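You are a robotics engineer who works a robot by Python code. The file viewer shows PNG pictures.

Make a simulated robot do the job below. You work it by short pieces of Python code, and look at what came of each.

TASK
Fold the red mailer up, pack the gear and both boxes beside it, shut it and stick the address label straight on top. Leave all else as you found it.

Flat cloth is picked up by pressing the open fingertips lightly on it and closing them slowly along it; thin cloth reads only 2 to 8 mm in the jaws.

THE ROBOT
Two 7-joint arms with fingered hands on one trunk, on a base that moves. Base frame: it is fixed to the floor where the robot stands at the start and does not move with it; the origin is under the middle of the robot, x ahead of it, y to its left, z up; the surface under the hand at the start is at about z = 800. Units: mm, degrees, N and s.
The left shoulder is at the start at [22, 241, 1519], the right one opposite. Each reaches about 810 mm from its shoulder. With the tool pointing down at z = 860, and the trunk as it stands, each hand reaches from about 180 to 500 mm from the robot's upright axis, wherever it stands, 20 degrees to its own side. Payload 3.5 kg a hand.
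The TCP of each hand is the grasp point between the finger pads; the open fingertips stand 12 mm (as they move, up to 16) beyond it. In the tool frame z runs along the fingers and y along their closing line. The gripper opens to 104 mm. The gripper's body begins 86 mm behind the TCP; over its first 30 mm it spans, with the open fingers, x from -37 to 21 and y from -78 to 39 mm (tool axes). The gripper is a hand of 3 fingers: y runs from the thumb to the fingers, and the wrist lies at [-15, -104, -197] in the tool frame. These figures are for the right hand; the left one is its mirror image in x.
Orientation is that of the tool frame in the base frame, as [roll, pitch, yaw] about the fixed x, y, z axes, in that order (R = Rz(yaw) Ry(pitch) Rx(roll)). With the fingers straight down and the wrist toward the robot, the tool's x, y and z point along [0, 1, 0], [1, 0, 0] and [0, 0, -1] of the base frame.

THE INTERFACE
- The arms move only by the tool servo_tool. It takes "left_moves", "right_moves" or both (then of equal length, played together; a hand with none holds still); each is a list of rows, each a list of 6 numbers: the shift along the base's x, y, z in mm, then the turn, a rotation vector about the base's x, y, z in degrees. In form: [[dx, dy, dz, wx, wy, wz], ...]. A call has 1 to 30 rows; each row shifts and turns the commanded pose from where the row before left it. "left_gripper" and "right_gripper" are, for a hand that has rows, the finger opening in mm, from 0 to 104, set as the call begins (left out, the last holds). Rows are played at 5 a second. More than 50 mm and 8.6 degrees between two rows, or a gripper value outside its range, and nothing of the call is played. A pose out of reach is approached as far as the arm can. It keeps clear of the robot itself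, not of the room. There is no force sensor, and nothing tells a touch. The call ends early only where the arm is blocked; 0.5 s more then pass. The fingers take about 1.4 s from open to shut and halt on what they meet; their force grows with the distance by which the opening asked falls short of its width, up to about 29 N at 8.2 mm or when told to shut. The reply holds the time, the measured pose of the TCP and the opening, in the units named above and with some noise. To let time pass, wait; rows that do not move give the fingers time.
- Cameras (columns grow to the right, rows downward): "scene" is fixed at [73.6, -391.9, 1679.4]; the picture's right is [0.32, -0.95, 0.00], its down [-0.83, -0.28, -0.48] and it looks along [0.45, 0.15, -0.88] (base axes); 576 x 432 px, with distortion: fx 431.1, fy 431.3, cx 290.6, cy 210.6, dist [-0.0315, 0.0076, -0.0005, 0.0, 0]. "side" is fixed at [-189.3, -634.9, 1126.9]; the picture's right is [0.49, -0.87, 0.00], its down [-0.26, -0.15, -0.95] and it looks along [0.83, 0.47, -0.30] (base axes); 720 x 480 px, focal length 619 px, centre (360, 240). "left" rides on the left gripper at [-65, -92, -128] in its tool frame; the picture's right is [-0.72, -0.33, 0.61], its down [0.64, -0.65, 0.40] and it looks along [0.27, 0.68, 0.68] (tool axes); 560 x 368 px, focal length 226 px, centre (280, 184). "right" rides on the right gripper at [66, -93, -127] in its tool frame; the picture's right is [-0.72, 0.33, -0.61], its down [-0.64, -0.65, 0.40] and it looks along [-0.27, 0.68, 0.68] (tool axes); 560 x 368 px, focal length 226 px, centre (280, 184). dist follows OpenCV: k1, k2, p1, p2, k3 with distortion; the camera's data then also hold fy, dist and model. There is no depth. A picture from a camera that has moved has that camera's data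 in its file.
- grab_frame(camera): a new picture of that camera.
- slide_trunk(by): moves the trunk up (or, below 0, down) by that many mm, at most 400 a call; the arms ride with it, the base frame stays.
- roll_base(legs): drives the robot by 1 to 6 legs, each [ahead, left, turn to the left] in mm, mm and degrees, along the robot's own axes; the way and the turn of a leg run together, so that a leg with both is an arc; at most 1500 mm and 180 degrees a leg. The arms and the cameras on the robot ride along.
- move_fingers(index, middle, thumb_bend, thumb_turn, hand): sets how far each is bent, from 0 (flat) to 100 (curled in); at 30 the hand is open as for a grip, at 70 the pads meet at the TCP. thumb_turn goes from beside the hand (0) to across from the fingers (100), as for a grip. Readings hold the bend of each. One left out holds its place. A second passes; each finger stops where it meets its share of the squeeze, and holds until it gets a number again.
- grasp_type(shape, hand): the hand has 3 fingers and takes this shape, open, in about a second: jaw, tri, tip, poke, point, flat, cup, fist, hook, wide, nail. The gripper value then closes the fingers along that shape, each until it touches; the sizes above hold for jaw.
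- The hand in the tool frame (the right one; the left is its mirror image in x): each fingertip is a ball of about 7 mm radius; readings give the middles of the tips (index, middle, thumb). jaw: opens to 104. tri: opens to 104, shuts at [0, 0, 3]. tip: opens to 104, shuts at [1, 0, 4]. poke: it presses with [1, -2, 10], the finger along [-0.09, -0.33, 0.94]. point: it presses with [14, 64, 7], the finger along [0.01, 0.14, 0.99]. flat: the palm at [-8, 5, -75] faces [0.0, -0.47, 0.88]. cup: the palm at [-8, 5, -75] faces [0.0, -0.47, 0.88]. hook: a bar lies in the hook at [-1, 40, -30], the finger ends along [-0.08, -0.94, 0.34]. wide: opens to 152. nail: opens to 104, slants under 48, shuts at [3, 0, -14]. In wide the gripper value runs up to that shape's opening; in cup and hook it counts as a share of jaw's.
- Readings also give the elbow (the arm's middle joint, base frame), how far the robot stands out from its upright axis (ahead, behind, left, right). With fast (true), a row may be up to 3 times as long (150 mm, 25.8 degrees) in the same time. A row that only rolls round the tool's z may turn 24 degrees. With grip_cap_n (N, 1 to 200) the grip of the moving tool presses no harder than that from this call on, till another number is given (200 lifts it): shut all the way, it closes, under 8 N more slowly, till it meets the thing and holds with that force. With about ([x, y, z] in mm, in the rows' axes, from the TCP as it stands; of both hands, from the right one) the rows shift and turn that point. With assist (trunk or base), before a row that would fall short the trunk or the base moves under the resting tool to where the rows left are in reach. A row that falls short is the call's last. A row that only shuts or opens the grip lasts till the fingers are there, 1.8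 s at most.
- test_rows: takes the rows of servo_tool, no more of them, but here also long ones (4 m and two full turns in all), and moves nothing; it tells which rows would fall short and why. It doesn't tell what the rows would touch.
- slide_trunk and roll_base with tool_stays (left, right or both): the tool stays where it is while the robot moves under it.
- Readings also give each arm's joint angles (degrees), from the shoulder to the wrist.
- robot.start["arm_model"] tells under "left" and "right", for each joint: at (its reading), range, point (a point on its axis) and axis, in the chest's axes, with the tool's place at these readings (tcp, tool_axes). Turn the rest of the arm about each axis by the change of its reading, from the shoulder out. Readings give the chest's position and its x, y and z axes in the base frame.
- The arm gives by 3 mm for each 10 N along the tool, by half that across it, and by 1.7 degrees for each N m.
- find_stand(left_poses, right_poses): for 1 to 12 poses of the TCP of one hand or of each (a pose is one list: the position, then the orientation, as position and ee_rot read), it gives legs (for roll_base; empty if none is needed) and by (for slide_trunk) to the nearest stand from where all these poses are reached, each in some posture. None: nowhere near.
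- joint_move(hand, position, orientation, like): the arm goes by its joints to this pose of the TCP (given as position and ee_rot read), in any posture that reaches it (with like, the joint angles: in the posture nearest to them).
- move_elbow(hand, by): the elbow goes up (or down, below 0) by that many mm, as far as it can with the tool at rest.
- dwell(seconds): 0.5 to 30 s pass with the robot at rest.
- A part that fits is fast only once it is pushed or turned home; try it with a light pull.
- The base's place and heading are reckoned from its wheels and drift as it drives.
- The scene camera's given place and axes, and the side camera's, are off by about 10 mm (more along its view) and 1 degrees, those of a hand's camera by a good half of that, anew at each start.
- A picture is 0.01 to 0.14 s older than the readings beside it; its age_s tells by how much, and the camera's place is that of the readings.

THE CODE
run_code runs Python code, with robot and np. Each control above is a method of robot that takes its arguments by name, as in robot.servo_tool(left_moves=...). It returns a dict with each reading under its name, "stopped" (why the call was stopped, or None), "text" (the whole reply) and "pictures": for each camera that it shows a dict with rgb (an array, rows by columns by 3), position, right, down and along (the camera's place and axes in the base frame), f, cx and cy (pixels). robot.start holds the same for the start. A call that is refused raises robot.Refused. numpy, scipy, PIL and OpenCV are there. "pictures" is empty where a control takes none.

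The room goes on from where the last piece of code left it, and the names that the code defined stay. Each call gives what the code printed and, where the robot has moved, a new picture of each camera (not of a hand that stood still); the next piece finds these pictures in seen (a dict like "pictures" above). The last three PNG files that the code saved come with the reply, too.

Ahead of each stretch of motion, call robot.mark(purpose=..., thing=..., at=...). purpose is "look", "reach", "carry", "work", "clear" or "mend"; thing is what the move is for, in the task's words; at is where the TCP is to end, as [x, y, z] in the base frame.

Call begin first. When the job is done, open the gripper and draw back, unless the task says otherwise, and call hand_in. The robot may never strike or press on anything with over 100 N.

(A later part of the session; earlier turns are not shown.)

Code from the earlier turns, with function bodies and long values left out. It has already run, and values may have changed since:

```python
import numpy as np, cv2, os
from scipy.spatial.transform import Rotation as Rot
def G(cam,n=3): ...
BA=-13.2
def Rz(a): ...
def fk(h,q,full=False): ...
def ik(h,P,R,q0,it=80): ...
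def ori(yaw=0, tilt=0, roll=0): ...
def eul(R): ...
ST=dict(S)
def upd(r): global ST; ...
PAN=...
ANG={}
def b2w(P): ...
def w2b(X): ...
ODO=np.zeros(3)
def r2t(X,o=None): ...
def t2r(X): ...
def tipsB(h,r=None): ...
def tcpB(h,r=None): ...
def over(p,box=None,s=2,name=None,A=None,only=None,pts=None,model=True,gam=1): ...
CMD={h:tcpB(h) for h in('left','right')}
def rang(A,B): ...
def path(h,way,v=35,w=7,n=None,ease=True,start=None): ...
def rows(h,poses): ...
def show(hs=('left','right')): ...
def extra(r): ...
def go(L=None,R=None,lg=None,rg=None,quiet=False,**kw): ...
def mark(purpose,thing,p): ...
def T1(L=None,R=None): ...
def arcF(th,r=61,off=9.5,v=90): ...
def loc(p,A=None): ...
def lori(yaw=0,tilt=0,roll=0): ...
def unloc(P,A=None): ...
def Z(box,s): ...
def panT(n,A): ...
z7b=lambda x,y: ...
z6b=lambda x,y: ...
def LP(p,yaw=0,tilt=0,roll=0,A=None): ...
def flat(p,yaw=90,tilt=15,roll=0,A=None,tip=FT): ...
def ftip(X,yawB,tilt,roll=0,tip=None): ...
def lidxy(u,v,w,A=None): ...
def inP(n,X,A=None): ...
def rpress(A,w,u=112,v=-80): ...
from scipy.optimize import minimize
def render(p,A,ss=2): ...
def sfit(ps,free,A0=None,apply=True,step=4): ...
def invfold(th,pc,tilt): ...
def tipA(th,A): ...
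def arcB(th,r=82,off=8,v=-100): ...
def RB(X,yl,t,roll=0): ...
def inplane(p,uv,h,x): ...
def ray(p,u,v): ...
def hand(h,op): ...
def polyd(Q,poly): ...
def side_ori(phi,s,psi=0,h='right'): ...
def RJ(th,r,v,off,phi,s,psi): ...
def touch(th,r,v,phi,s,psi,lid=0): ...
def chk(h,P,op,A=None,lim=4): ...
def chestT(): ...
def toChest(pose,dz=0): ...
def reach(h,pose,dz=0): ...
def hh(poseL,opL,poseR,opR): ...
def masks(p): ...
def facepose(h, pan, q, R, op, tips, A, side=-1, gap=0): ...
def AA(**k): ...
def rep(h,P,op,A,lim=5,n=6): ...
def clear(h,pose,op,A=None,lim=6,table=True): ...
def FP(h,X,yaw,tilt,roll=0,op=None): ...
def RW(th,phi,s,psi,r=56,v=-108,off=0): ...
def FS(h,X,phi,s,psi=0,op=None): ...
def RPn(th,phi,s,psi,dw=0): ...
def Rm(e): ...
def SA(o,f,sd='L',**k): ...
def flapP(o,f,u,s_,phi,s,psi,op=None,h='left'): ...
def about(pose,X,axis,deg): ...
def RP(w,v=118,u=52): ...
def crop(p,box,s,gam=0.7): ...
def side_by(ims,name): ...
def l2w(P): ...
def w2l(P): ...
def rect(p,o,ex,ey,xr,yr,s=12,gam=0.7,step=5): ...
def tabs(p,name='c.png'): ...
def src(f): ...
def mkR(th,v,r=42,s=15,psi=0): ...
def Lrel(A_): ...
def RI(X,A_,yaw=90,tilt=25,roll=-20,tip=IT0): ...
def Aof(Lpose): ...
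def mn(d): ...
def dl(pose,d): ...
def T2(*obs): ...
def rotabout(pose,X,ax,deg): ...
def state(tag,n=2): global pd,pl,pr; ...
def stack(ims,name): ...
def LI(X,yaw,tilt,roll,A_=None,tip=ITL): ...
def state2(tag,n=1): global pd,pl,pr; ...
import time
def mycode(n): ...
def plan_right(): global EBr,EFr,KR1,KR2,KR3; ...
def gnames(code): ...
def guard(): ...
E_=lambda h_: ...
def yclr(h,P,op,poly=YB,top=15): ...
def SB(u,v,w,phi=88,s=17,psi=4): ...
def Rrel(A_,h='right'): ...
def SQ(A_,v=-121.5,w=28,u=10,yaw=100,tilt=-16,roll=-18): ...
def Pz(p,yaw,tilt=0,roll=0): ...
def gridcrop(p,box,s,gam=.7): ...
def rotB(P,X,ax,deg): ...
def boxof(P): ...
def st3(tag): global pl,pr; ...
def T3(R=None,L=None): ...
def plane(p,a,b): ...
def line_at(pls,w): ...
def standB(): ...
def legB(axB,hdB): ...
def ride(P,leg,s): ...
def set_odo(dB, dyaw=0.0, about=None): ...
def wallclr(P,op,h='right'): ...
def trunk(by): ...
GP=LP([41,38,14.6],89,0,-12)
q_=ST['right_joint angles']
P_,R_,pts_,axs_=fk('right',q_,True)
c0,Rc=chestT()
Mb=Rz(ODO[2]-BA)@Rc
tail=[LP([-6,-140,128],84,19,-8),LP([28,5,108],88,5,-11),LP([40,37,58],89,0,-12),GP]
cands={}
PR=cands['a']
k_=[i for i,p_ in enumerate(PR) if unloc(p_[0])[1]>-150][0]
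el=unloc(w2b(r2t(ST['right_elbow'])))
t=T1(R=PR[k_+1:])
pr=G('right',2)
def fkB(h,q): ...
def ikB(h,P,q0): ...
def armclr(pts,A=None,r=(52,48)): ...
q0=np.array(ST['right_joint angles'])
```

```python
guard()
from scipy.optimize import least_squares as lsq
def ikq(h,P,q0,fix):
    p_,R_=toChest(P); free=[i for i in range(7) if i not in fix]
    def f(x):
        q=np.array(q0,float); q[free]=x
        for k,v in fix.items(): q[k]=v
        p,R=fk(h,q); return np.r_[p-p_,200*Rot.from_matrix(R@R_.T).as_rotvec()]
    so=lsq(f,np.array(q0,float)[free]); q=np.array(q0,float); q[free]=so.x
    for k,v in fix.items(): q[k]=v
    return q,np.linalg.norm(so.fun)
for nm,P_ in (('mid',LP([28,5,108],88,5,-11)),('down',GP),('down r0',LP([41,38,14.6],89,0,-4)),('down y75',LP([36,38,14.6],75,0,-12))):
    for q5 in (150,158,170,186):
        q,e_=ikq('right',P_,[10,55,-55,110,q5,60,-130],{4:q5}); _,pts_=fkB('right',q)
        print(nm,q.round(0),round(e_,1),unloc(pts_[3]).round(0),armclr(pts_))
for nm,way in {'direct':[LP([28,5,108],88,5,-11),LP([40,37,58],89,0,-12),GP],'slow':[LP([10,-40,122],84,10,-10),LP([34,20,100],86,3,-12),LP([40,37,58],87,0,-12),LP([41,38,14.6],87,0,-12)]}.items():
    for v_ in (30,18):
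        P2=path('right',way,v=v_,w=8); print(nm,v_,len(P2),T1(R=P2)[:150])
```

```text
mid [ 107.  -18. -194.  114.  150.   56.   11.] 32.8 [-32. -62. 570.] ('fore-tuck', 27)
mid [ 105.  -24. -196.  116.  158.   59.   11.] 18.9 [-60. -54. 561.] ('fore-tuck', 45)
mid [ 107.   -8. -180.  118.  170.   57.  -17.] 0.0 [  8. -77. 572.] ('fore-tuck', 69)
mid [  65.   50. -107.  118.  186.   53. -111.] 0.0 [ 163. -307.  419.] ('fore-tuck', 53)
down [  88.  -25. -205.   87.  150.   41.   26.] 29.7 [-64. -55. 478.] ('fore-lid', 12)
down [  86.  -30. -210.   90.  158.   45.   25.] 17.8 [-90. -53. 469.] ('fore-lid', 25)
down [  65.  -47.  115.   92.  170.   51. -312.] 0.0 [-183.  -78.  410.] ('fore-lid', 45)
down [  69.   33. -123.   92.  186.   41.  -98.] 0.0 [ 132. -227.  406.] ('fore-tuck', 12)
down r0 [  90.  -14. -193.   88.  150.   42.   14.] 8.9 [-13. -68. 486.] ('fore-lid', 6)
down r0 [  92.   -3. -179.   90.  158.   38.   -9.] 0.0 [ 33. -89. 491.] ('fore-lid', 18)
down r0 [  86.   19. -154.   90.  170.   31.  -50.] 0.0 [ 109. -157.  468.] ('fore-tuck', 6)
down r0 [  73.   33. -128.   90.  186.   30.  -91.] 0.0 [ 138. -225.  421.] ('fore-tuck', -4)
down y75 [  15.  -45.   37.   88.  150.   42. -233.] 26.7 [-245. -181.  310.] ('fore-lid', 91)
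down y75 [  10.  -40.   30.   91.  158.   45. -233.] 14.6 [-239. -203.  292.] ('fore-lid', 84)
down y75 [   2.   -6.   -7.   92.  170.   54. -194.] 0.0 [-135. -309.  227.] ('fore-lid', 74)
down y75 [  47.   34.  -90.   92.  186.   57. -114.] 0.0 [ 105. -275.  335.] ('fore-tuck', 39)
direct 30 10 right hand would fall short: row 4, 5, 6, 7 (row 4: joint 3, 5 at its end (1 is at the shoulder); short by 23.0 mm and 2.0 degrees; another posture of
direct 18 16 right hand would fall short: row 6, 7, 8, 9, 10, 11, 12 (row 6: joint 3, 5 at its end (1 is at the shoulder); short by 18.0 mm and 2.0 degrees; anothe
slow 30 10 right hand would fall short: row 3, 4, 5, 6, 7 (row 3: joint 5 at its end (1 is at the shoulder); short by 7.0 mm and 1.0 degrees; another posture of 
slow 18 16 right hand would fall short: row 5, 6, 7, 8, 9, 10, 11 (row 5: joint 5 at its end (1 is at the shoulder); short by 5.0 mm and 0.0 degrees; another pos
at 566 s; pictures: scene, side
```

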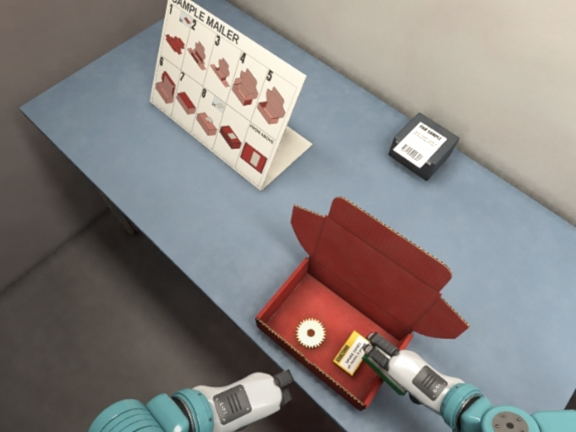

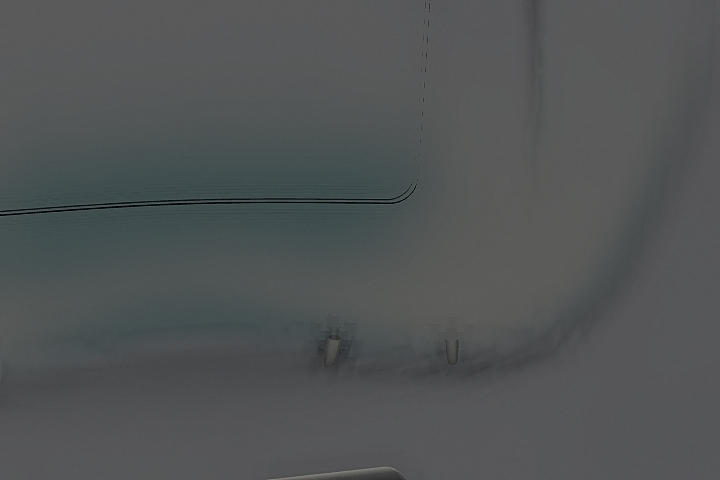

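```python
guard()
rng=np.random.default_rng(0); Lnow=tcpB('left'); best=[]
SL_=np.vstack(list(hand('left',10).values())); XL=Lnow[0]+SL_[:,:3]@Lnow[1].T; SR_=np.vstack(list(hand('right',87).values()))
def lclr(P):
    X=P[0]+SR_[:,:3]@P[1].T; return (np.linalg.norm(X[:,None]-XL,axis=-1)-SR_[:,3:]-SL_[:,3]).min()
goal=LP([34,20,100],88,3,-12)
t0=time.time()
while time.time()-t0<50:
    X_=[rng.uniform(-10,50),rng.uniform(-130,20),rng.uniform(115,170)]; y_,ti,ro=rng.uniform(65,115),rng.uniform(0,45),rng.uniform(-25,10)
    tgt=LP(X_,y_,ti,ro); q3=rng.uniform(-70,-15)
    q1,e_=ikq('right',tgt,[0,30,q3,125,20,-50,0],{2:q3})
    if e_>1 or q1[3]>140 or q1[5]>-12: continue
    Ps=[fkB('right',q0+(q1-q0)*s)[0] for s in np.linspace(0,1,9)]
    L_=sum(np.linalg.norm(b_[0]-a_[0])+rang(a_[1],b_[1]) for a_,b_ in zip(Ps,Ps[1:]))+np.linalg.norm(goal[0]-tgt[0])+rang(goal[1],tgt[1])
    c_=min(lclr(p_) for p_ in Ps)
    best.append((L_+4*max(0,50-c_),round(L_),round(c_),np.round(X_),round(y_),round(ti),round(ro),q1.round(0)))
best.sort(key=lambda b:b[0]); print(len(best))
for b_ in best[:8]: print(b_[1:])
```

```text
744
(254, 150, array([ 24., -87., 138.]), 106, 28, 9, array([   7.,   73.,  -50.,  113.,  166.,  -14., -113.]))
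(266, 144, array([ 39., -71., 141.]), 106, 31, 4, array([ -8.,  64., -28., 111., 136., -17., -91.]))
(277, 151, array([ 30., -85., 141.]), 113, 31, -3, array([   3.,   73.,  -48.,  114.,  184.,  -13., -142.]))
(286, 131, array([ 14., -84., 116.]), 110, 25, 2, array([ -6.,  64., -34., 114., 115., -15., -74.]))
(288, 125, array([ 44.,  -9., 122.]), 111, 18, 7, array([ 35.,  60., -65., 101., 106., -22., -50.]))
(289, 125, array([ 41.,  -8., 122.]), 108, 23, 1, array([ 22.,  60., -55., 106.,  92., -14., -43.]))
(291, 143, array([ 39., -30., 168.]), 111, 34, 5, array([  22.,   68.,  -56.,  107.,  160.,  -19., -107.]))
(298, 107, array([ -2.,  -5., 153.]), 114, 34, -4, array([  7.,  56., -40., 112., 106., -12., -69.]))
at 566 s; pictures: none, as the robot has not moved
```

```python
guard()
best=[]; t0=time.time()
while time.time()-t0<70:
    X_=[rng.uniform(0,45),rng.uniform(-60,25),rng.uniform(112,150)]; y_,ti,ro=rng.uniform(85,112),rng.uniform(0,28),rng.uniform(-12,10)
    tgt=LP(X_,y_,ti,ro); q3=rng.uniform(-70,-35)
    q1,e_=ikq('right',tgt,[15,50,q3,110,50,-35,-20],{2:q3})
    if e_>1 or q1[3]>140 or q1[5]>-24 or q1[4]>65: continue
    Ps=[fkB('right',q0+(q1-q0)*s)[0] for s in np.linspace(0,1,9)]
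    L_=sum(np.linalg.norm(b_[0]-a_[0])+rang(a_[1],b_[1]) for a_,b_ in zip(Ps,Ps[1:]))+np.linalg.norm(goal[0]-tgt[0])+rang(goal[1],tgt[1])
    c_=min(lclr(p_) for p_ in Ps)
    best.append((L_+4*max(0,60-c_),round(L_),round(c_),np.round(X_),round(y_),round(ti),round(ro),q1.round(0)))
best.sort(key=lambda b:b[0]); print(len(best))
for b_ in best[:6]:
    q1=b_[-1]; FK=[fkB('right',q0+(q1-q0)*s) for s in np.linspace(0,1,9)]
    print(b_[1:],min(mn(clear('right',f_[0],87,lim=200,table=False))[1] if False else list(clear('right',f_[0],87,lim=300,table=False).values())[0] for f_ in FK),min(armclr(f_[1])[1] for f_ in FK))
```

```text
1009
(374, 96, array([ 39.,   5., 126.]), 97, 17, 8, array([ 17.,  54., -43., 108.,  63., -27.,  -8.])) -19.5 -10
(376, 82, array([ 28.,  12., 120.]), 101, 15, 6, array([ 27.,  55., -56., 107.,  59., -26.,  -2.])) -18.7 -17
(386, 77, array([ 15.,   8., 129.]), 102, 19, 6, array([ 20.,  54., -48., 110.,  59., -25.,  -7.])) -6.8 -5
(386, 92, array([ 42.,   1., 130.]), 100, 20, 3, array([ 11.,  52., -37., 110.,  60., -27., -14.])) -12.0 2
(387, 82, array([ 38., -10., 113.]), 102, 12, 5, array([ 24.,  56., -52., 108.,  61., -30.,  -6.])) -15.9 -14
(389, 71, array([ 20.,  20., 112.]), 108, 20, -4, array([ 14.,  48., -43., 108.,  52., -26., -16.])) 2.4 4
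at 566 s; pictures: none, as the robot has not moved
```

```python
guard()
PT_ALL={n:panT(n,ANG) for n in ('lid','tuck','dR','oR','F')}
def bclr(X,r):
    m=1e9
    for n,(R_,t_) in PT_ALL.items():
        q=(X-t_)@R_; m=min(m,(np.hypot(polyd(q[:,:2],PAN[n][3]),q[:,2])-r).min())
    return m
GBX=np.array([[x,y,z_,3] for x in(-28,22) for y in(-44,44) for z_ in(-6,12)],float); SRG=np.vstack([SR_[::2],SR_[-14:],GBX])
def evalT(x,verbose=False):
    tgt=LP(x[:3],*x[3:6]); q1,e_=ikq('right',tgt,[10,45,x[6],115,45,-40,-15],{2:x[6]})
    FK=[fkB('right',q0+(q1-q0)*s) for s in np.linspace(0,1,8)]; Ps=[f_[0] for f_ in FK]
    L_=sum(np.linalg.norm(b_[0]-a_[0])+rang(a_[1],b_[1]) for a_,b_ in zip(Ps,Ps[1:]))+np.linalg.norm(goal[0]-tgt[0])+rang(goal[1],tgt[1])
    cl=min(lclr(p_) for p_ in Ps); cb=min(bclr(p_[0]+SRG[:,:3]@p_[1].T,SRG[:,3]) for p_ in Ps[1:])
    ca=min(bclr(f_[1][3]+np.linspace(0,1,8)[:,None]*(f_[1][5]-f_[1][3]),50) for f_ in FK)
    if verbose: print(x.round(0),q1.round(0),round(L_),round(cl),round(cb),round(ca))
    return L_+4*max(0,55-cl)+6*max(0,40-cb)+6*max(0,45-ca)+30*e_+5*max(0,q1[5]+25)+3*max(0,q1[4]-62)+10*max(0,q1[3]-138)
res_=[]
for x0 in ([10,-20,130,100,20,-5,-42],[0,-70,135,100,20,-5,-40]):
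    x0=np.array(x0,float); so=minimize(evalT,x0,method='Nelder-Mead',options=dict(initial_simplex=np.vstack([x0,x0+np.diag([20,25,15,8,8,8,10])]),maxfev=350)); res_.append(so.x); print(round(so.fun),end=' '); evalT(so.x,True)
```

```text
432 [-23. -44. 136. 108.  22.   3. -34.] [ -0.  55. -34. 120.  62. -25. -21.] 431 55 40 45
434 [  7. -55. 156. 108.  21.  -1. -27.] [ -5.  59. -27. 124.  62. -25. -20.] 434 70 40 62
at 566 s; pictures: none, as the robot has not moved
```

```python
guard()
x=res_[1]; tgt=LP(x[:3],*x[3:6]); q1,e_=ikq('right',tgt,[10,45,x[6],115,45,-40,-15],{2:x[6]})
def poseR(P): return [float(a) for a in t2r(b2w(P[0]))],[float(a) for a in eul(Rz(BA-ODO[2])@P[1])]
p_,o_=poseR(tgt); print(p_,o_,poseR(tcpB('right')),ST['right_position'],ST['right_ee_rot'])
mark('mend','green box',tgt[0])
try:
    r=upd(robot.joint_move(hand='right',position=p_,orientation=o_,like=[float(a) for a in q1])); extra(r); print(r['stopped'])
    CMD['right']=tgt; show(['right'])
    P2=path('right',[LP([28,5,112],92,6,-9),LP([40,37,58],89,0,-12),GP],v=26,w=7); chk('right',P2[:-2],87,lim=14)
    t=T1(R=P2); print(len(P2),t)
    if 'every row' in t and ST['right_joint angles'][5]<0 and ST['right_opening']>75:
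        mark('carry','green box',GP[0]); go(R=P2)
        print('elbow',unloc(w2b(r2t(ST['right_elbow']))).round(0),unloc(tipsB('right')).round(1))
except robot.Refused as e: print('refused',e)
pr=G('right',2); over(pr,None,1.8,'a.png',gam=.6)
```

```text
[268.0577900964636, -464.82742560492693, 957.0799931265532] [158.5691343731997, 0.5712570963451701, 179.69766364937806] ([233.9, -519.0, 927.1], [163.3, 8.100000000000005, 154.10000000000002]) [233.9, -519.0, 927.1] [163.3, 8.1, 154.1]
refused it found no way there; nothing moved
at 566 s; pictures: scene, side, a.png
```

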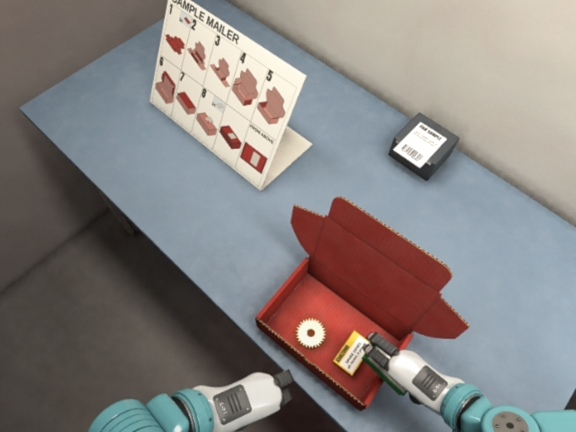

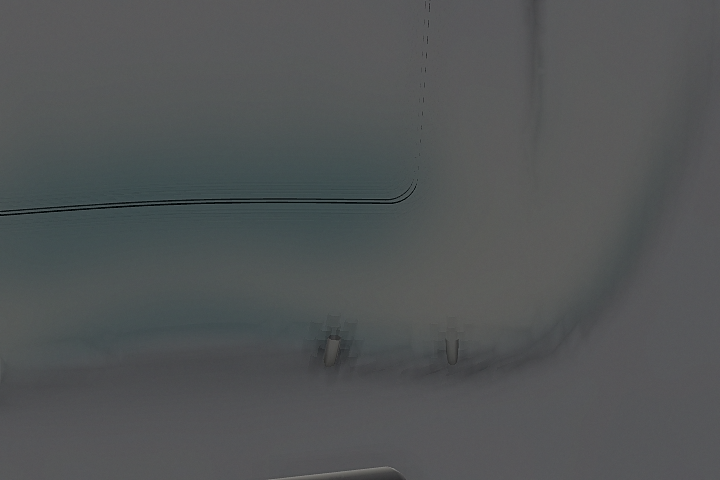

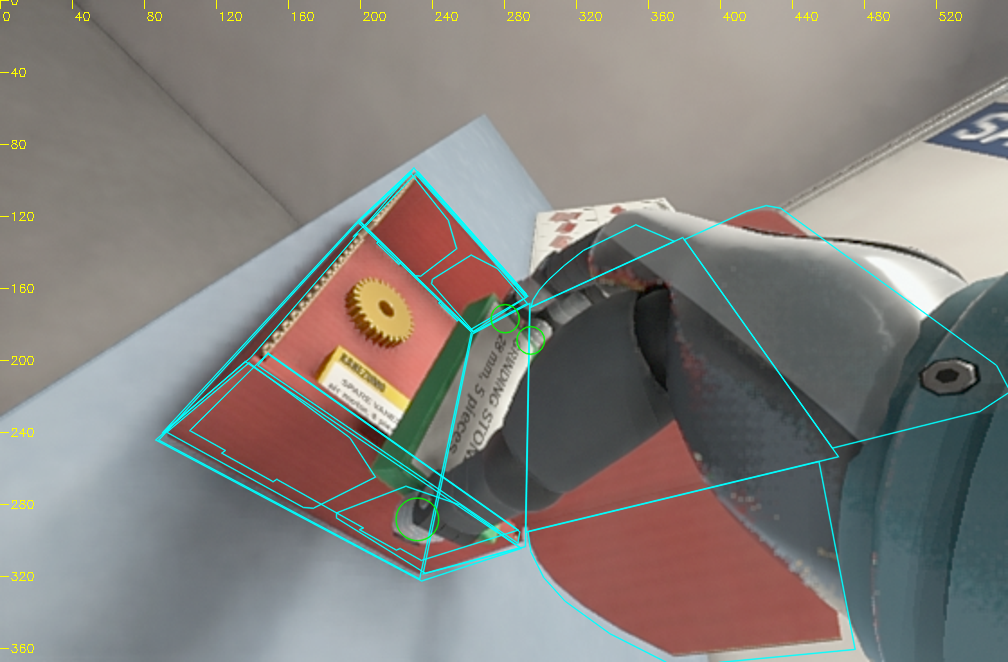

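```python
guard()
def tryJ(x,run=True):
    x=np.array(x,float); tgt=LP(x[:3],*x[3:6]); q1,e_=ikq('right',tgt,[10,45,x[6],115,45,-40,-15],{2:x[6]}); evalT(x,True)
    return tgt,q1
for x in ([-10,-70,165,100,22,-4,-27],[-10,-90,170,100,25,-4,-25],[-20,-110,160,100,28,-4,-22],[10,-140,160,102,30,-4,-20],[20,-200,150,100,32,-4,-18]):
    tryJ(x)
print(ST['right_joint angles'],ST['left_joint angles'])
print(robot.test_rows(right_moves=rows('right',[LP([7,-55,156],108,21,-1)]))['text'][:300])
```

```text
[-10. -70. 165. 100.  22.  -4. -27.] [-13.  60. -27. 134.  17. -26.  21.] 558 27 58 100
[-10. -90. 170. 100.  25.  -4. -25.] [-21.  66. -25. 135.  -1. -19.  39.] 577 37 59 109
[ -20. -110.  160.  100.   28.   -4.  -22.] [-30.  65. -22. 134. -28. -13.  61.] 621 39 50 118
[  10. -140.  160.  102.   30.   -4.  -20.] [-38.  79. -20. 129.  85.  18. -45.] 330 151 31 122
[  20. -200.  150.  100.   32.   -4.  -18.] [-57.  92. -18. 125.  74.  43. -34.] 447 151 -1 135
[2.5, 67.3, -62.5, 136.7, 149.4, 49.4, -109.2] [11.0, 14.4, -29.3, 128.4, -128.9, 82.8, 143.0]
every row is in reach
right fingertips at the last pose, as now bent (base frame): [[262.0, -418.0, 970.0], [279.0, -417.0, 970.0], [267.0, -511.0, 935.0]]
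at 566 s; pictures: scene, side
```

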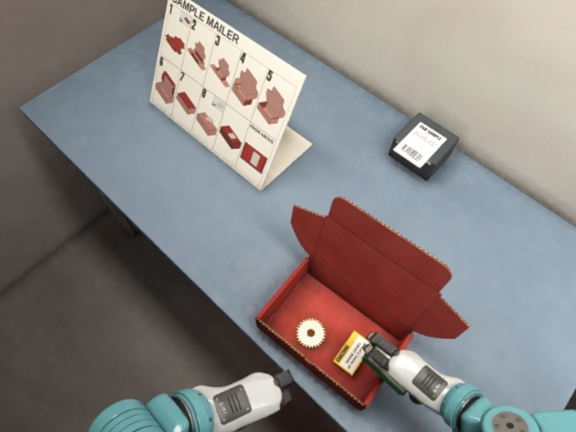

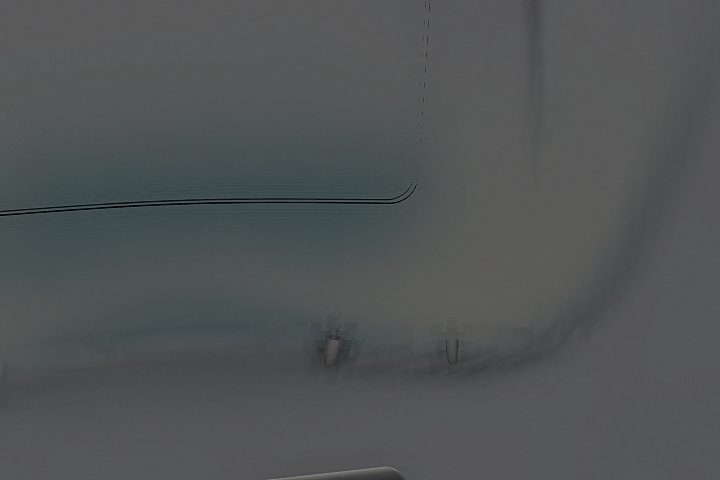

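```python
guard()
def evalT2(x,need):
    tgt=LP(x[:3],*x[3:6]); q1,e_=ikq('right',tgt,[10,45,x[6],115,45,-40,-15],{2:x[6]})
    FK=[fkB('right',q0+(q1-q0)*s) for s in np.linspace(0,1,7)]; Ps=[f_[0] for f_ in FK]
    L_=sum(np.linalg.norm(b_[0]-a_[0])+rang(a_[1],b_[1]) for a_,b_ in zip(Ps,Ps[1:]))+np.linalg.norm(goal[0]-tgt[0])+rang(goal[1],tgt[1])
    cl=min(lclr(p_) for p_ in Ps); cb=min(bclr(p_[0]+SRG[:,:3]@p_[1].T,SRG[:,3]) for p_ in Ps[1:])
    ca=min(bclr(f_[1][3]+np.linspace(0,1,8)[:,None]*(f_[1][5]-f_[1][3]),50) for f_ in FK)
    return L_+6*max(0,need+10-cl)+6*max(0,need-cb)+6*max(0,need-ca)+30*e_+5*max(0,q1[5]+22)+3*max(0,q1[4]-70)+10*max(0,q1[3]-136),(cl,cb,ca,q1,tgt)
ok=False; x0=res_[1].copy()
for need in (55,70):
    so=minimize(lambda x:evalT2(x,need)[0],x0,method='Nelder-Mead',options=dict(initial_simplex=np.vstack([x0,x0+np.diag([-20,-20,20,6,6,6,8])]),maxfev=260)); x0=so.x
    c_,(cl,cb,ca,q1,tgt)=evalT2(x0,need); print(need,x0.round(0),q1.round(0),round(c_),round(cl),round(cb),round(ca))
    if min(cl,cb,ca)<40: continue
    p_,o_=poseR(tgt); mark('mend','green box',tgt[0])
    try:
        r=upd(robot.joint_move(hand='right',position=p_,orientation=o_,like=[float(a) for a in q1])); extra(r); print(r['stopped']); CMD['right']=tgt; show(['right']); ok=True; break
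    except robot.Refused as e: print('refused',e)
```

```text
55 [-17. -79. 166. 106.  19.   9. -34.] [ -1.  67. -34. 127.  70. -22. -16.] 442 67 55 74
refused it found no way there; nothing moved
70 [ -9. -73. 175. 102.  22.  10. -32.] [ -4.  68. -32. 127.  70. -17. -13.] 540 80 54 76
refused it found no way there; nothing moved
at 566 s; pictures: scene, side
```

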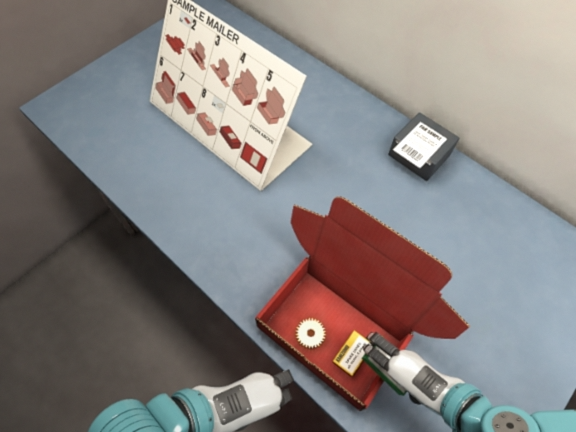

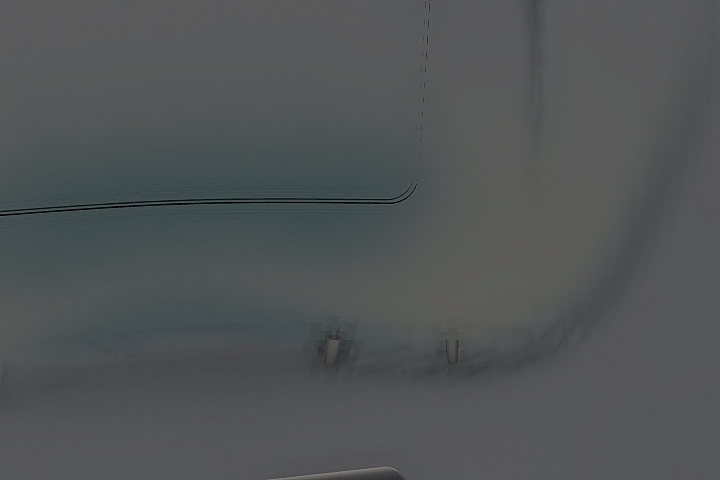

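```python
guard()
tail=[LP([22,0,116],90,8,-8),LP([40,37,58],89,0,-12),GP]
def mkloop(x): return [LP(x[0:3],*x[3:6]),LP(x[6:9],*x[9:12])]
def pathloop(x):
    P=path('right',mkloop(x)+tail,v=36,w=7.3)
    return P
def okloop(P):
    try: return 'every row' in T1(R=P)
    except robot.Refused as e: return False
found=[]; t0=time.time(); n_=0
while time.time()-t0<100:
    x=np.array([rng.uniform(-30,10),rng.uniform(-125,-70),rng.uniform(135,175),rng.uniform(90,125),rng.uniform(25,55),rng.uniform(-15,20),
                rng.uniform(-25,15),rng.uniform(-90,-20),rng.uniform(135,175),rng.uniform(85,120),rng.uniform(25,55),rng.uniform(-20,15)])
    P=pathloop(x)
    if len(P)>30: continue
    cb=min(bclr(p_[0]+SRG[:,:3]@p_[1].T,SRG[:,3]) for p_ in P[1:-5:2])
    if cb<22: continue
    n_+=1
    if okloop(P): found.append((len(P),round(cb),x))
found.sort(key=lambda a:a[0]); print(n_,len(found))
for f_ in found[:12]: print(f_[0],f_[1],f_[2].round(0))
```

```text
293 167
15 29 [  8. -89. 146. 102.  35.  -1. -17. -70. 149. 106.  25. -11.]
15 32 [-15. -85. 150. 103.  28.  -1. -13. -74. 152.  98.  35.   7.]
16 35 [  10. -103.  153.   91.   30.    4.    9.  -31.  168.   94.   44.   -0.]
16 34 [-13. -87. 153. 103.  31. -13. -25. -64. 144. 104.  40.  -4.]
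16 38 [ 10. -97. 159.  97.  35.   6.  -0. -74. 152.  95.  28. -16.]
16 27 [   7. -124.  159.   92.   30.   -9.    8.  -59.  143.  111.   26.    1.]
16 36 [  3. -96. 173. 101.  33.  -3.  -2. -53. 162. 107.  33.   2.]
16 39 [-13. -97. 155.  99.  25.  -7. -17. -74. 158. 106.  42.  -8.]
17 38 [ -8. -82. 157. 119.  35. -14.  -3. -21. 147. 113.  27. -17.]
17 22 [ -6. -80. 137.  96.  29.   2.   4. -85. 145. 116.  30.  -0.]
17 29 [-15. -82. 171.  92.  42.   1.  -3. -46. 135.  99.  40.   3.]
17 35 [-16. -88. 157.  95.  44.   5.   1. -60. 156. 100.  38.  -9.]
at 566 s; pictures: scene, side
```

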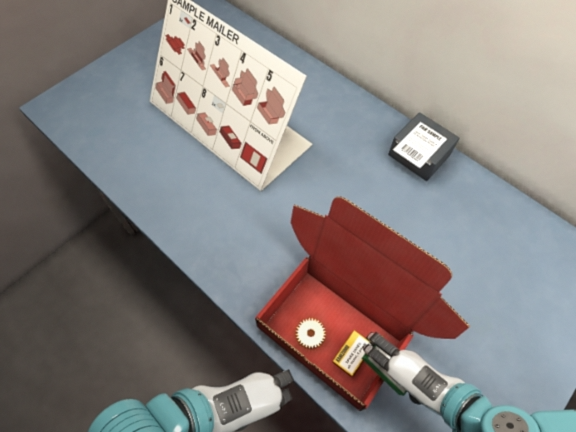

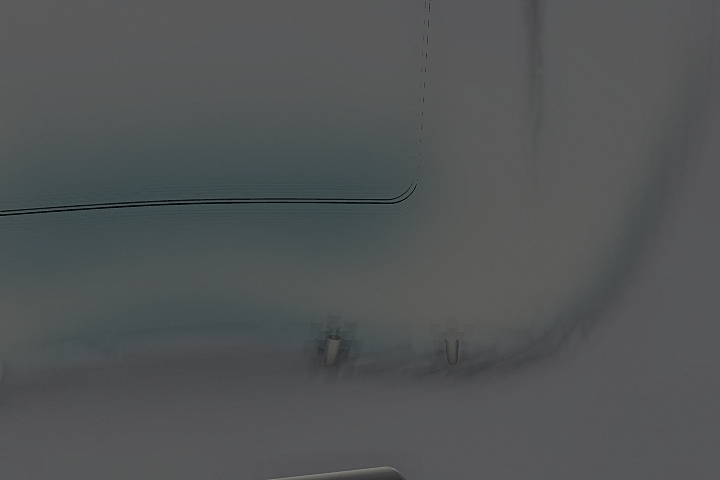

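```python
guard()
sc_=[]; t0=time.time()
for f_ in found[:40]:
    if time.time()-t0>110: break
    if f_[1]<28: continue
    k=0
    for j in range(8):
        x=f_[2]+rng.normal(size=12)*np.tile([5,5,5,3,3,3],2)
        P=path('right',mkloop(x)+tail,n=int(f_[0]+rng.integers(1,9)))
        k+=okloop(P)
    sc_.append((-k,f_[0],f_[1],f_[2]))
sc_.sort(key=lambda a:a[:2])
for s_ in sc_[:10]: print(s_[:3],s_[3].round(0))
```

```text
(-8, 17, 29) [-15. -82. 171.  92.  42.   1.  -3. -46. 135.  99.  40.   3.]
(-8, 17, 31) [  -5. -109.  172.  100.   28.   -8.  -14.  -64.  150.  112.   39.    0.]
(-8, 17, 32) [  1. -83. 156. 101.  43.   6. -20. -23. 164.  97.  26.   5.]
(-8, 17, 31) [  9. -73. 165. 100.  38.  -2.  12. -72. 148. 111.  41. -10.]
(-8, 18, 40) [   5. -115.  163.  108.   36.   -6.   -2.  -88.  162.  102.   48.   -4.]
(-8, 18, 30) [-17. -71. 162. 100.  50.  -8. -14. -59. 159. 110.  32. -10.]
(-8, 18, 38) [ -15. -114.  161.   99.   36.  -11.  -10.  -76.  172.  114.   33.   -1.]
(-8, 18, 41) [  3. -87. 170. 100.  46.  -2.   1. -48. 138. 110.  40. -16.]
(-7, 16, 36) [  3. -96. 173. 101.  33.  -3.  -2. -53. 162. 107.  33.   2.]
(-7, 17, 40) [-14. -98. 163.  92.  36.  -8. -21. -68. 156. 116.  39. -20.]
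at 566 s; pictures: scene, side
```

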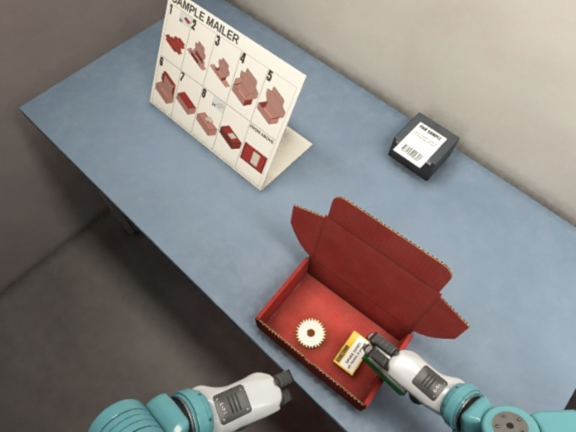

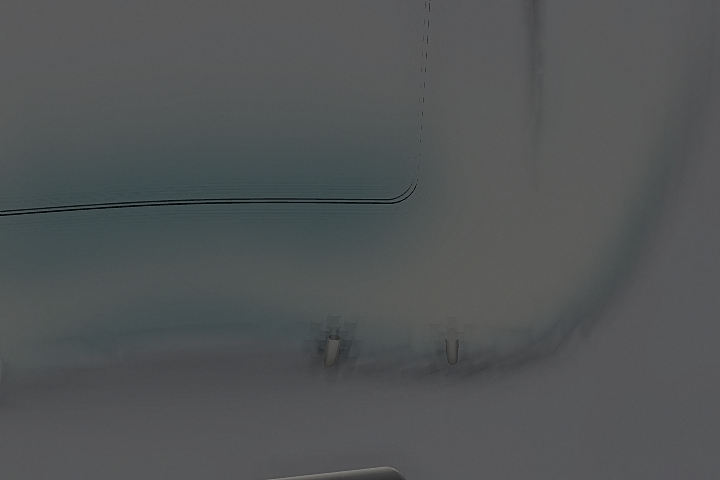

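```python
guard()
x=sc_[4][3]; P=path('right',mkloop(x)+tail,n=21); print(okloop(P),round(min(lclr(p_) for p_ in P)))
k_=[i for i,p_ in enumerate(P) if unloc(p_[0])[2]<128 and i>5][0]; print(k_,unloc(P[k_][0]).round(0))
if okloop(P):
    mark('mend','green box',P[k_][0]); go(R=P[:k_+1])
    el=unloc(w2b(r2t(ST['right_elbow']))); print('elbow local',el.round(0))
    t=T1(R=P[k_+1:]); print(t)
    if 'every row' in t and ST['right_joint angles'][5]<0 and el[0]<110 and ST['right_opening']>75:
        mark('carry','green box',GP[0]); go(R=P[k_+1:])
        print('elbow',unloc(w2b(r2t(ST['right_elbow']))).round(0),unloc(tipsB('right')).round(1))
pr=G('right',2); over(pr,None,1.8,'a.png',gam=.6)
```

```text
True 102
14 [ 18. -10. 124.]
right tcp [-27.01 -93.94 122.3 ] ytr [86.35 12.1  -7.36] err [-2.42 -0.32 -1.75] 0.22 open 84.7 q [89.5, 44.6, -141.8, 122.6, 164.0, 49.7, -74.9]
   tips [[-28.1, -45.2, 127.8], [-12.6, -46.3, 129.4], [-29.7, -143.5, 108.9]] tool [[4.8, 48.6, 4.2], [-10.8, 48.9, 4.6], [-0.1, -51.3, 2.7]] [39.0, 38.0, 37.0, 98.0]
chest [-392.8  -290.26  528.7 ] pitch 2.2 t 570.8
elbow local [ 175. -267.  490.]
right hand would fall short: row 1, 2, 3 (row 1: joint 3, 5 at its end (1 is at the shoulder); short by 14.0 mm and 4.0 degrees; another posture of the arm reaches the last pose; with assist the robot looks for a place from which the rows are in reach)
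at 571 s; pictures: scene, right, side, a.png
```

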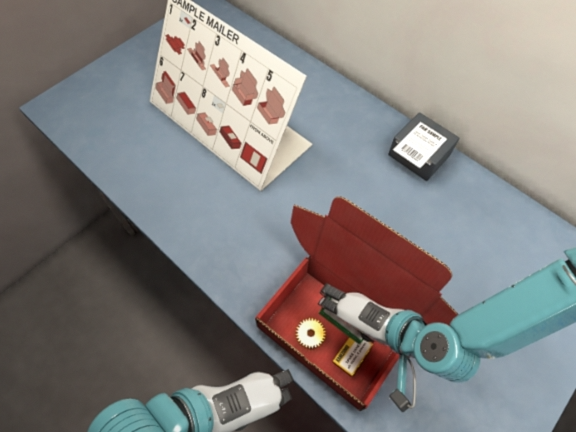

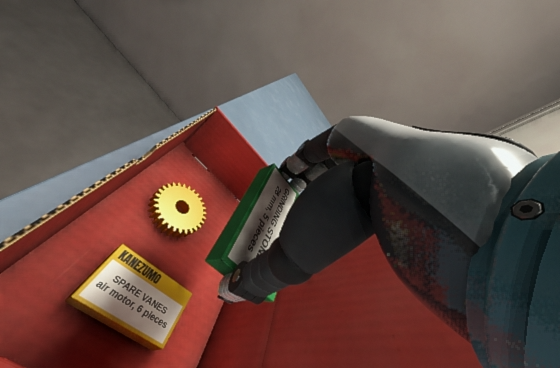

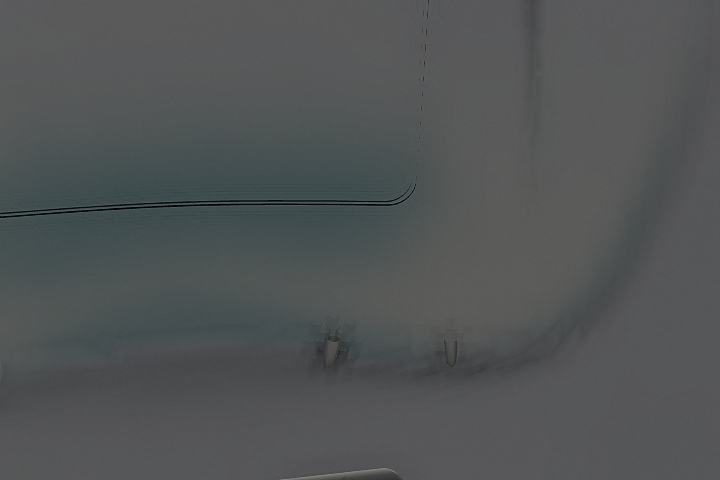

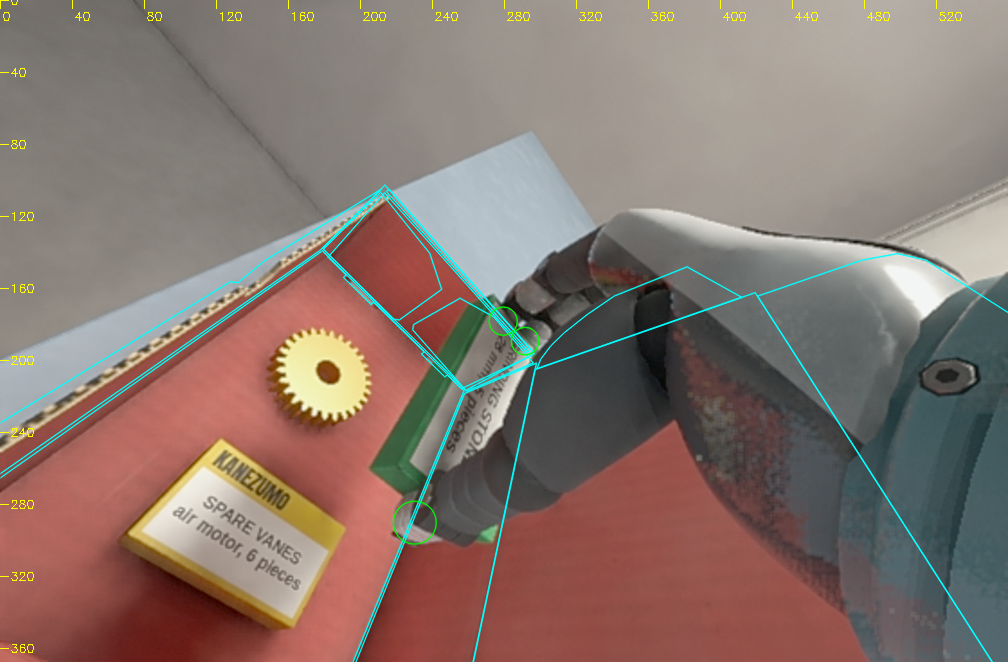

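```python
guard()
q0=np.array(ST['right_joint angles']); print(armclr(fkB('right',q0)[1]))
rows_=[]
for y_ in (80,90,100,110,120):
    for ro in (-12,-4,4,12):
        for ti in (0,):
            P_=LP([36,36,16],y_,ti,ro); out=[]
            for q3 in (-143,-120,-90,-50,-20):
                q,e_=ikq('right',P_,[80 if q3<-100 else 20,35,q3,92,160,35,-60 if q3<-100 else -130],{2:q3})
                out.append('%4d/%3d/%3d'%(q[4],q[5],armclr(fkB('right',q)[1])[1]) if e_<1 else '   --       ')
            print(y_,ro,'hand',round(bclr(P_[0]+SR_[:,:3]@P_[1].T,SR_[:,3])),' '.join(out))
```

```text
('fore-tuck', 61)
80 -12 hand 33  188/ 47/ 29  187/ 50/ 22  186/ 52/ 35  182/ 54/ 52  177/ 54/ 66
80 -4 hand 22  182/ 38/ 13  188/ 40/  9  192/ 43/ 19  193/ 49/ 32  190/ 54/ 39
80 4 hand 9  174/ 28/ -5  188/ 29/ -6  200/ 33/  0  206/ 43/ 10  203/ 53/ 12
80 12 hand -15  157/ 19/-24  187/ 17/-24  212/ 23/-21  220/ 37/-15  216/ 51/-15
90 -12 hand 37  181/ 40/ 18  185/ 41/ 15  189/ 44/ 26  190/ 48/ 39  188/ 53/ 48
90 -4 hand 21  176/ 30/  0  188/ 31/ -1  199/ 35/  6  204/ 44/ 18  201/ 54/ 21
90 4 hand -6  165/ 19/-17  194/ 19/-19  213/ 26/-15  218/ 40/ -6  213/ 54/ -6
90 12 hand -34  134/ 11/-37  207/  8/-40  237/ 20/-37  235/ 38/-34  225/ 54/-34
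100 -12 hand 29  173/ 32/  6  185/ 32/  5  195/ 35/ 13  201/ 43/ 25  199/ 52/ 30
100 -4 hand 3  168/ 21/-11  193/ 21/-13  210/ 28/ -8  216/ 42/  3  211/ 55/  3
100 4 hand -24  147/ 11/-29  212/ 11/-32  234/ 23/-30  232/ 41/-24  222/ 57/-24
100 12 hand -45   73/  8/-48  113/ -6/-45  265/ 21/-45  248/ 42/-48  232/ 59/-45
110 -12 hand 11  165/ 24/ -6  187/ 23/ -7  206/ 28/ -1  214/ 40/ 10  210/ 53/ 11
110 -4 hand -14  154/ 12/-22  207/ 13/-26  229/ 24/-22  229/ 41/-14  220/ 57/-14
110 4 hand -40   85/  6/-40   91/ -8/-45  258/ 23/-42  244/ 44/-40  229/ 61/-40
110 12 hand -34  210/-14/-40  144/-15/-35  284/ 27/-36  257/ 47/-43  237/ 64/-48
120 -12 hand -7  151/ 15/-18  197/ 13/-20  224/ 23/-16  228/ 40/ -7  220/ 56/ -7
120 -4 hand -30  107/  6/-33   74/ -8/-38  252/ 23/-35  241/ 44/-30  227/ 61/-30
120 4 hand -42  207/-11/-47  132/-14/-43  276/ 28/-44  253/ 48/-47  234/ 66/-46
120 12 hand -27  195/-24/-36  151/-25/-31  294/ 35/-32  262/ 54/-40  240/ 70/-46
at 571 s; pictures: none, as the robot has not moved
```

```python
guard()
for f in [b2w,w2b,r2t,t2r,loc,unloc,l2w,LP,Pz,ori,path,T1,go,mark,trunk,standB,legB,ride,poseR,upd,show,fkB,ikq,armclr,reach]:
    try: print(src(f))
    except Exception as e: print(f,e)
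```

```text
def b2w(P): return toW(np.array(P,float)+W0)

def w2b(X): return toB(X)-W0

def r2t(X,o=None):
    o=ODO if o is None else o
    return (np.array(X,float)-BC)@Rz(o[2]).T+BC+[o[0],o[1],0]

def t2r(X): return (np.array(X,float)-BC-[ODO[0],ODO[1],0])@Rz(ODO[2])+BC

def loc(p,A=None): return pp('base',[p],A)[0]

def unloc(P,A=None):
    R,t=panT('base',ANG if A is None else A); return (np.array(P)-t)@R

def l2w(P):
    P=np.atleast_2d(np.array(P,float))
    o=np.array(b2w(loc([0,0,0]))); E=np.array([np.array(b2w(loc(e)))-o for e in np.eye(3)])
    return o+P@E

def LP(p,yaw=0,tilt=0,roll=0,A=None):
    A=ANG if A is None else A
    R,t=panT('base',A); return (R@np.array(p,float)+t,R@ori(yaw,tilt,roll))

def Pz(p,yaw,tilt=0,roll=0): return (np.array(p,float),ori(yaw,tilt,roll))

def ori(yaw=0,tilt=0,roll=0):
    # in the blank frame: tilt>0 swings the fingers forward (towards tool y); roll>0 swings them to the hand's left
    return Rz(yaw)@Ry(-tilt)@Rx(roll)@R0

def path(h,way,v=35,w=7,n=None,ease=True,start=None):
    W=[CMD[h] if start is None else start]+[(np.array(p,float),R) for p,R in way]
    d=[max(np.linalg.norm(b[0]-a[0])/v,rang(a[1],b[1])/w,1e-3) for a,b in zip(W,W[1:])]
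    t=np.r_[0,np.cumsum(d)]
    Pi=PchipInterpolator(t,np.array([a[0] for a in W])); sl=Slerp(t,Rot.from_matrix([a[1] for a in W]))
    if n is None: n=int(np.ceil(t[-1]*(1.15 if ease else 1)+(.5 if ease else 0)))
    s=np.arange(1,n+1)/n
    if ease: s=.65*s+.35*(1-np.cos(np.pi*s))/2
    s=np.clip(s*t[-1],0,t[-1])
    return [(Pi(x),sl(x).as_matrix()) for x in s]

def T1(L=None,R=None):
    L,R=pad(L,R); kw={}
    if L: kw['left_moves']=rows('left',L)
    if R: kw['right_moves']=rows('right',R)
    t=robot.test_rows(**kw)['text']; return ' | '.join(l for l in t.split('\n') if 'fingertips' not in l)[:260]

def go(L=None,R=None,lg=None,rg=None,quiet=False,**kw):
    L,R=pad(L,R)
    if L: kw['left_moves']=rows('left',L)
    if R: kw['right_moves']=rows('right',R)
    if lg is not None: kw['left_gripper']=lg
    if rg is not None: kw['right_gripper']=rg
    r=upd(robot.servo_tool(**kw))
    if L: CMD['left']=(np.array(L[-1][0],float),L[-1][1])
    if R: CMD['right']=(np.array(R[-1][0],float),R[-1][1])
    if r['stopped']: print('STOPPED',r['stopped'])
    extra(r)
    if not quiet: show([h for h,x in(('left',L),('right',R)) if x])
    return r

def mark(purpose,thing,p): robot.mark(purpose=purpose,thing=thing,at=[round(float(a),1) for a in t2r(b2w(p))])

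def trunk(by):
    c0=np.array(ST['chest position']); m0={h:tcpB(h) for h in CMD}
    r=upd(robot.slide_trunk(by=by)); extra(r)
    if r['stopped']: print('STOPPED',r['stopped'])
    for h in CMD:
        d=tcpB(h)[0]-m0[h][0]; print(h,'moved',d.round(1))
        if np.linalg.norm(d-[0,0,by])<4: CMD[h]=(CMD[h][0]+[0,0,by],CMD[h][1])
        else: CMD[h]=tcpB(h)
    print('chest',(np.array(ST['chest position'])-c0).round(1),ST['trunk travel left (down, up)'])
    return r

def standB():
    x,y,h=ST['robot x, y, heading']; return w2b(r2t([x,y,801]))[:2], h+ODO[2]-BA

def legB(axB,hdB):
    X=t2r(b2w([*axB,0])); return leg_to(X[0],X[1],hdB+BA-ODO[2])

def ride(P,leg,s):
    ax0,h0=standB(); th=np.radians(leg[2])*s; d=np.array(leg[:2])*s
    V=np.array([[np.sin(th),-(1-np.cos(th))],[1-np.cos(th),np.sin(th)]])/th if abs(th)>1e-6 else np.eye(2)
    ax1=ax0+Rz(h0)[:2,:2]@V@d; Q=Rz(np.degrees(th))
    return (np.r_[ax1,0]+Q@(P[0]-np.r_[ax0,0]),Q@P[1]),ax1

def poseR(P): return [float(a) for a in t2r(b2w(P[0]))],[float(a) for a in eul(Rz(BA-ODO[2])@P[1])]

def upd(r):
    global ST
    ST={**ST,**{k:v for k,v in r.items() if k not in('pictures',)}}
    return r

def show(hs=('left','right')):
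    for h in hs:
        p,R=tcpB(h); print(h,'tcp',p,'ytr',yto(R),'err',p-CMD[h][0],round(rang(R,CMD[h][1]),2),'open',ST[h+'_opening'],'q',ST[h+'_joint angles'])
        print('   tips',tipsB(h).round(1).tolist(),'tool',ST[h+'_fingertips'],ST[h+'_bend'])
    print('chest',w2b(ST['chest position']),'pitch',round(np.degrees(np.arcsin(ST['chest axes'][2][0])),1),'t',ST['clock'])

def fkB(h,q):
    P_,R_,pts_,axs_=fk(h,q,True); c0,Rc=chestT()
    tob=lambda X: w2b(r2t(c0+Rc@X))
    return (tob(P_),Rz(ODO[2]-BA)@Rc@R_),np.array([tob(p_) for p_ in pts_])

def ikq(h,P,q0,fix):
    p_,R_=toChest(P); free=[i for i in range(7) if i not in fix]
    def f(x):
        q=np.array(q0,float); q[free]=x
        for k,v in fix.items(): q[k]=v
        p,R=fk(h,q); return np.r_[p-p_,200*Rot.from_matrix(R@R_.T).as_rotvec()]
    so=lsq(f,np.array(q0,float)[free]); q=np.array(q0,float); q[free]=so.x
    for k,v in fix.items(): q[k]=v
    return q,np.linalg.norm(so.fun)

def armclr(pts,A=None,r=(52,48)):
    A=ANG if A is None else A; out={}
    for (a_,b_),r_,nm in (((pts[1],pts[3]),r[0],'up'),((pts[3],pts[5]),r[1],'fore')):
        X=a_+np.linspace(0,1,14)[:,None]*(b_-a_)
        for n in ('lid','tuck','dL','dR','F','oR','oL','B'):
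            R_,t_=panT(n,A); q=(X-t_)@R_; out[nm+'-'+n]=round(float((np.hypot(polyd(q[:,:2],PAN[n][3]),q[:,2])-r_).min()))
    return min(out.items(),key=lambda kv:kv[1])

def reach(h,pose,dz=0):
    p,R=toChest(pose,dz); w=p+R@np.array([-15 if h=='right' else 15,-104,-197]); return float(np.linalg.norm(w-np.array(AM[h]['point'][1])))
at 571 s; pictures: none, as the robot has not moved
```

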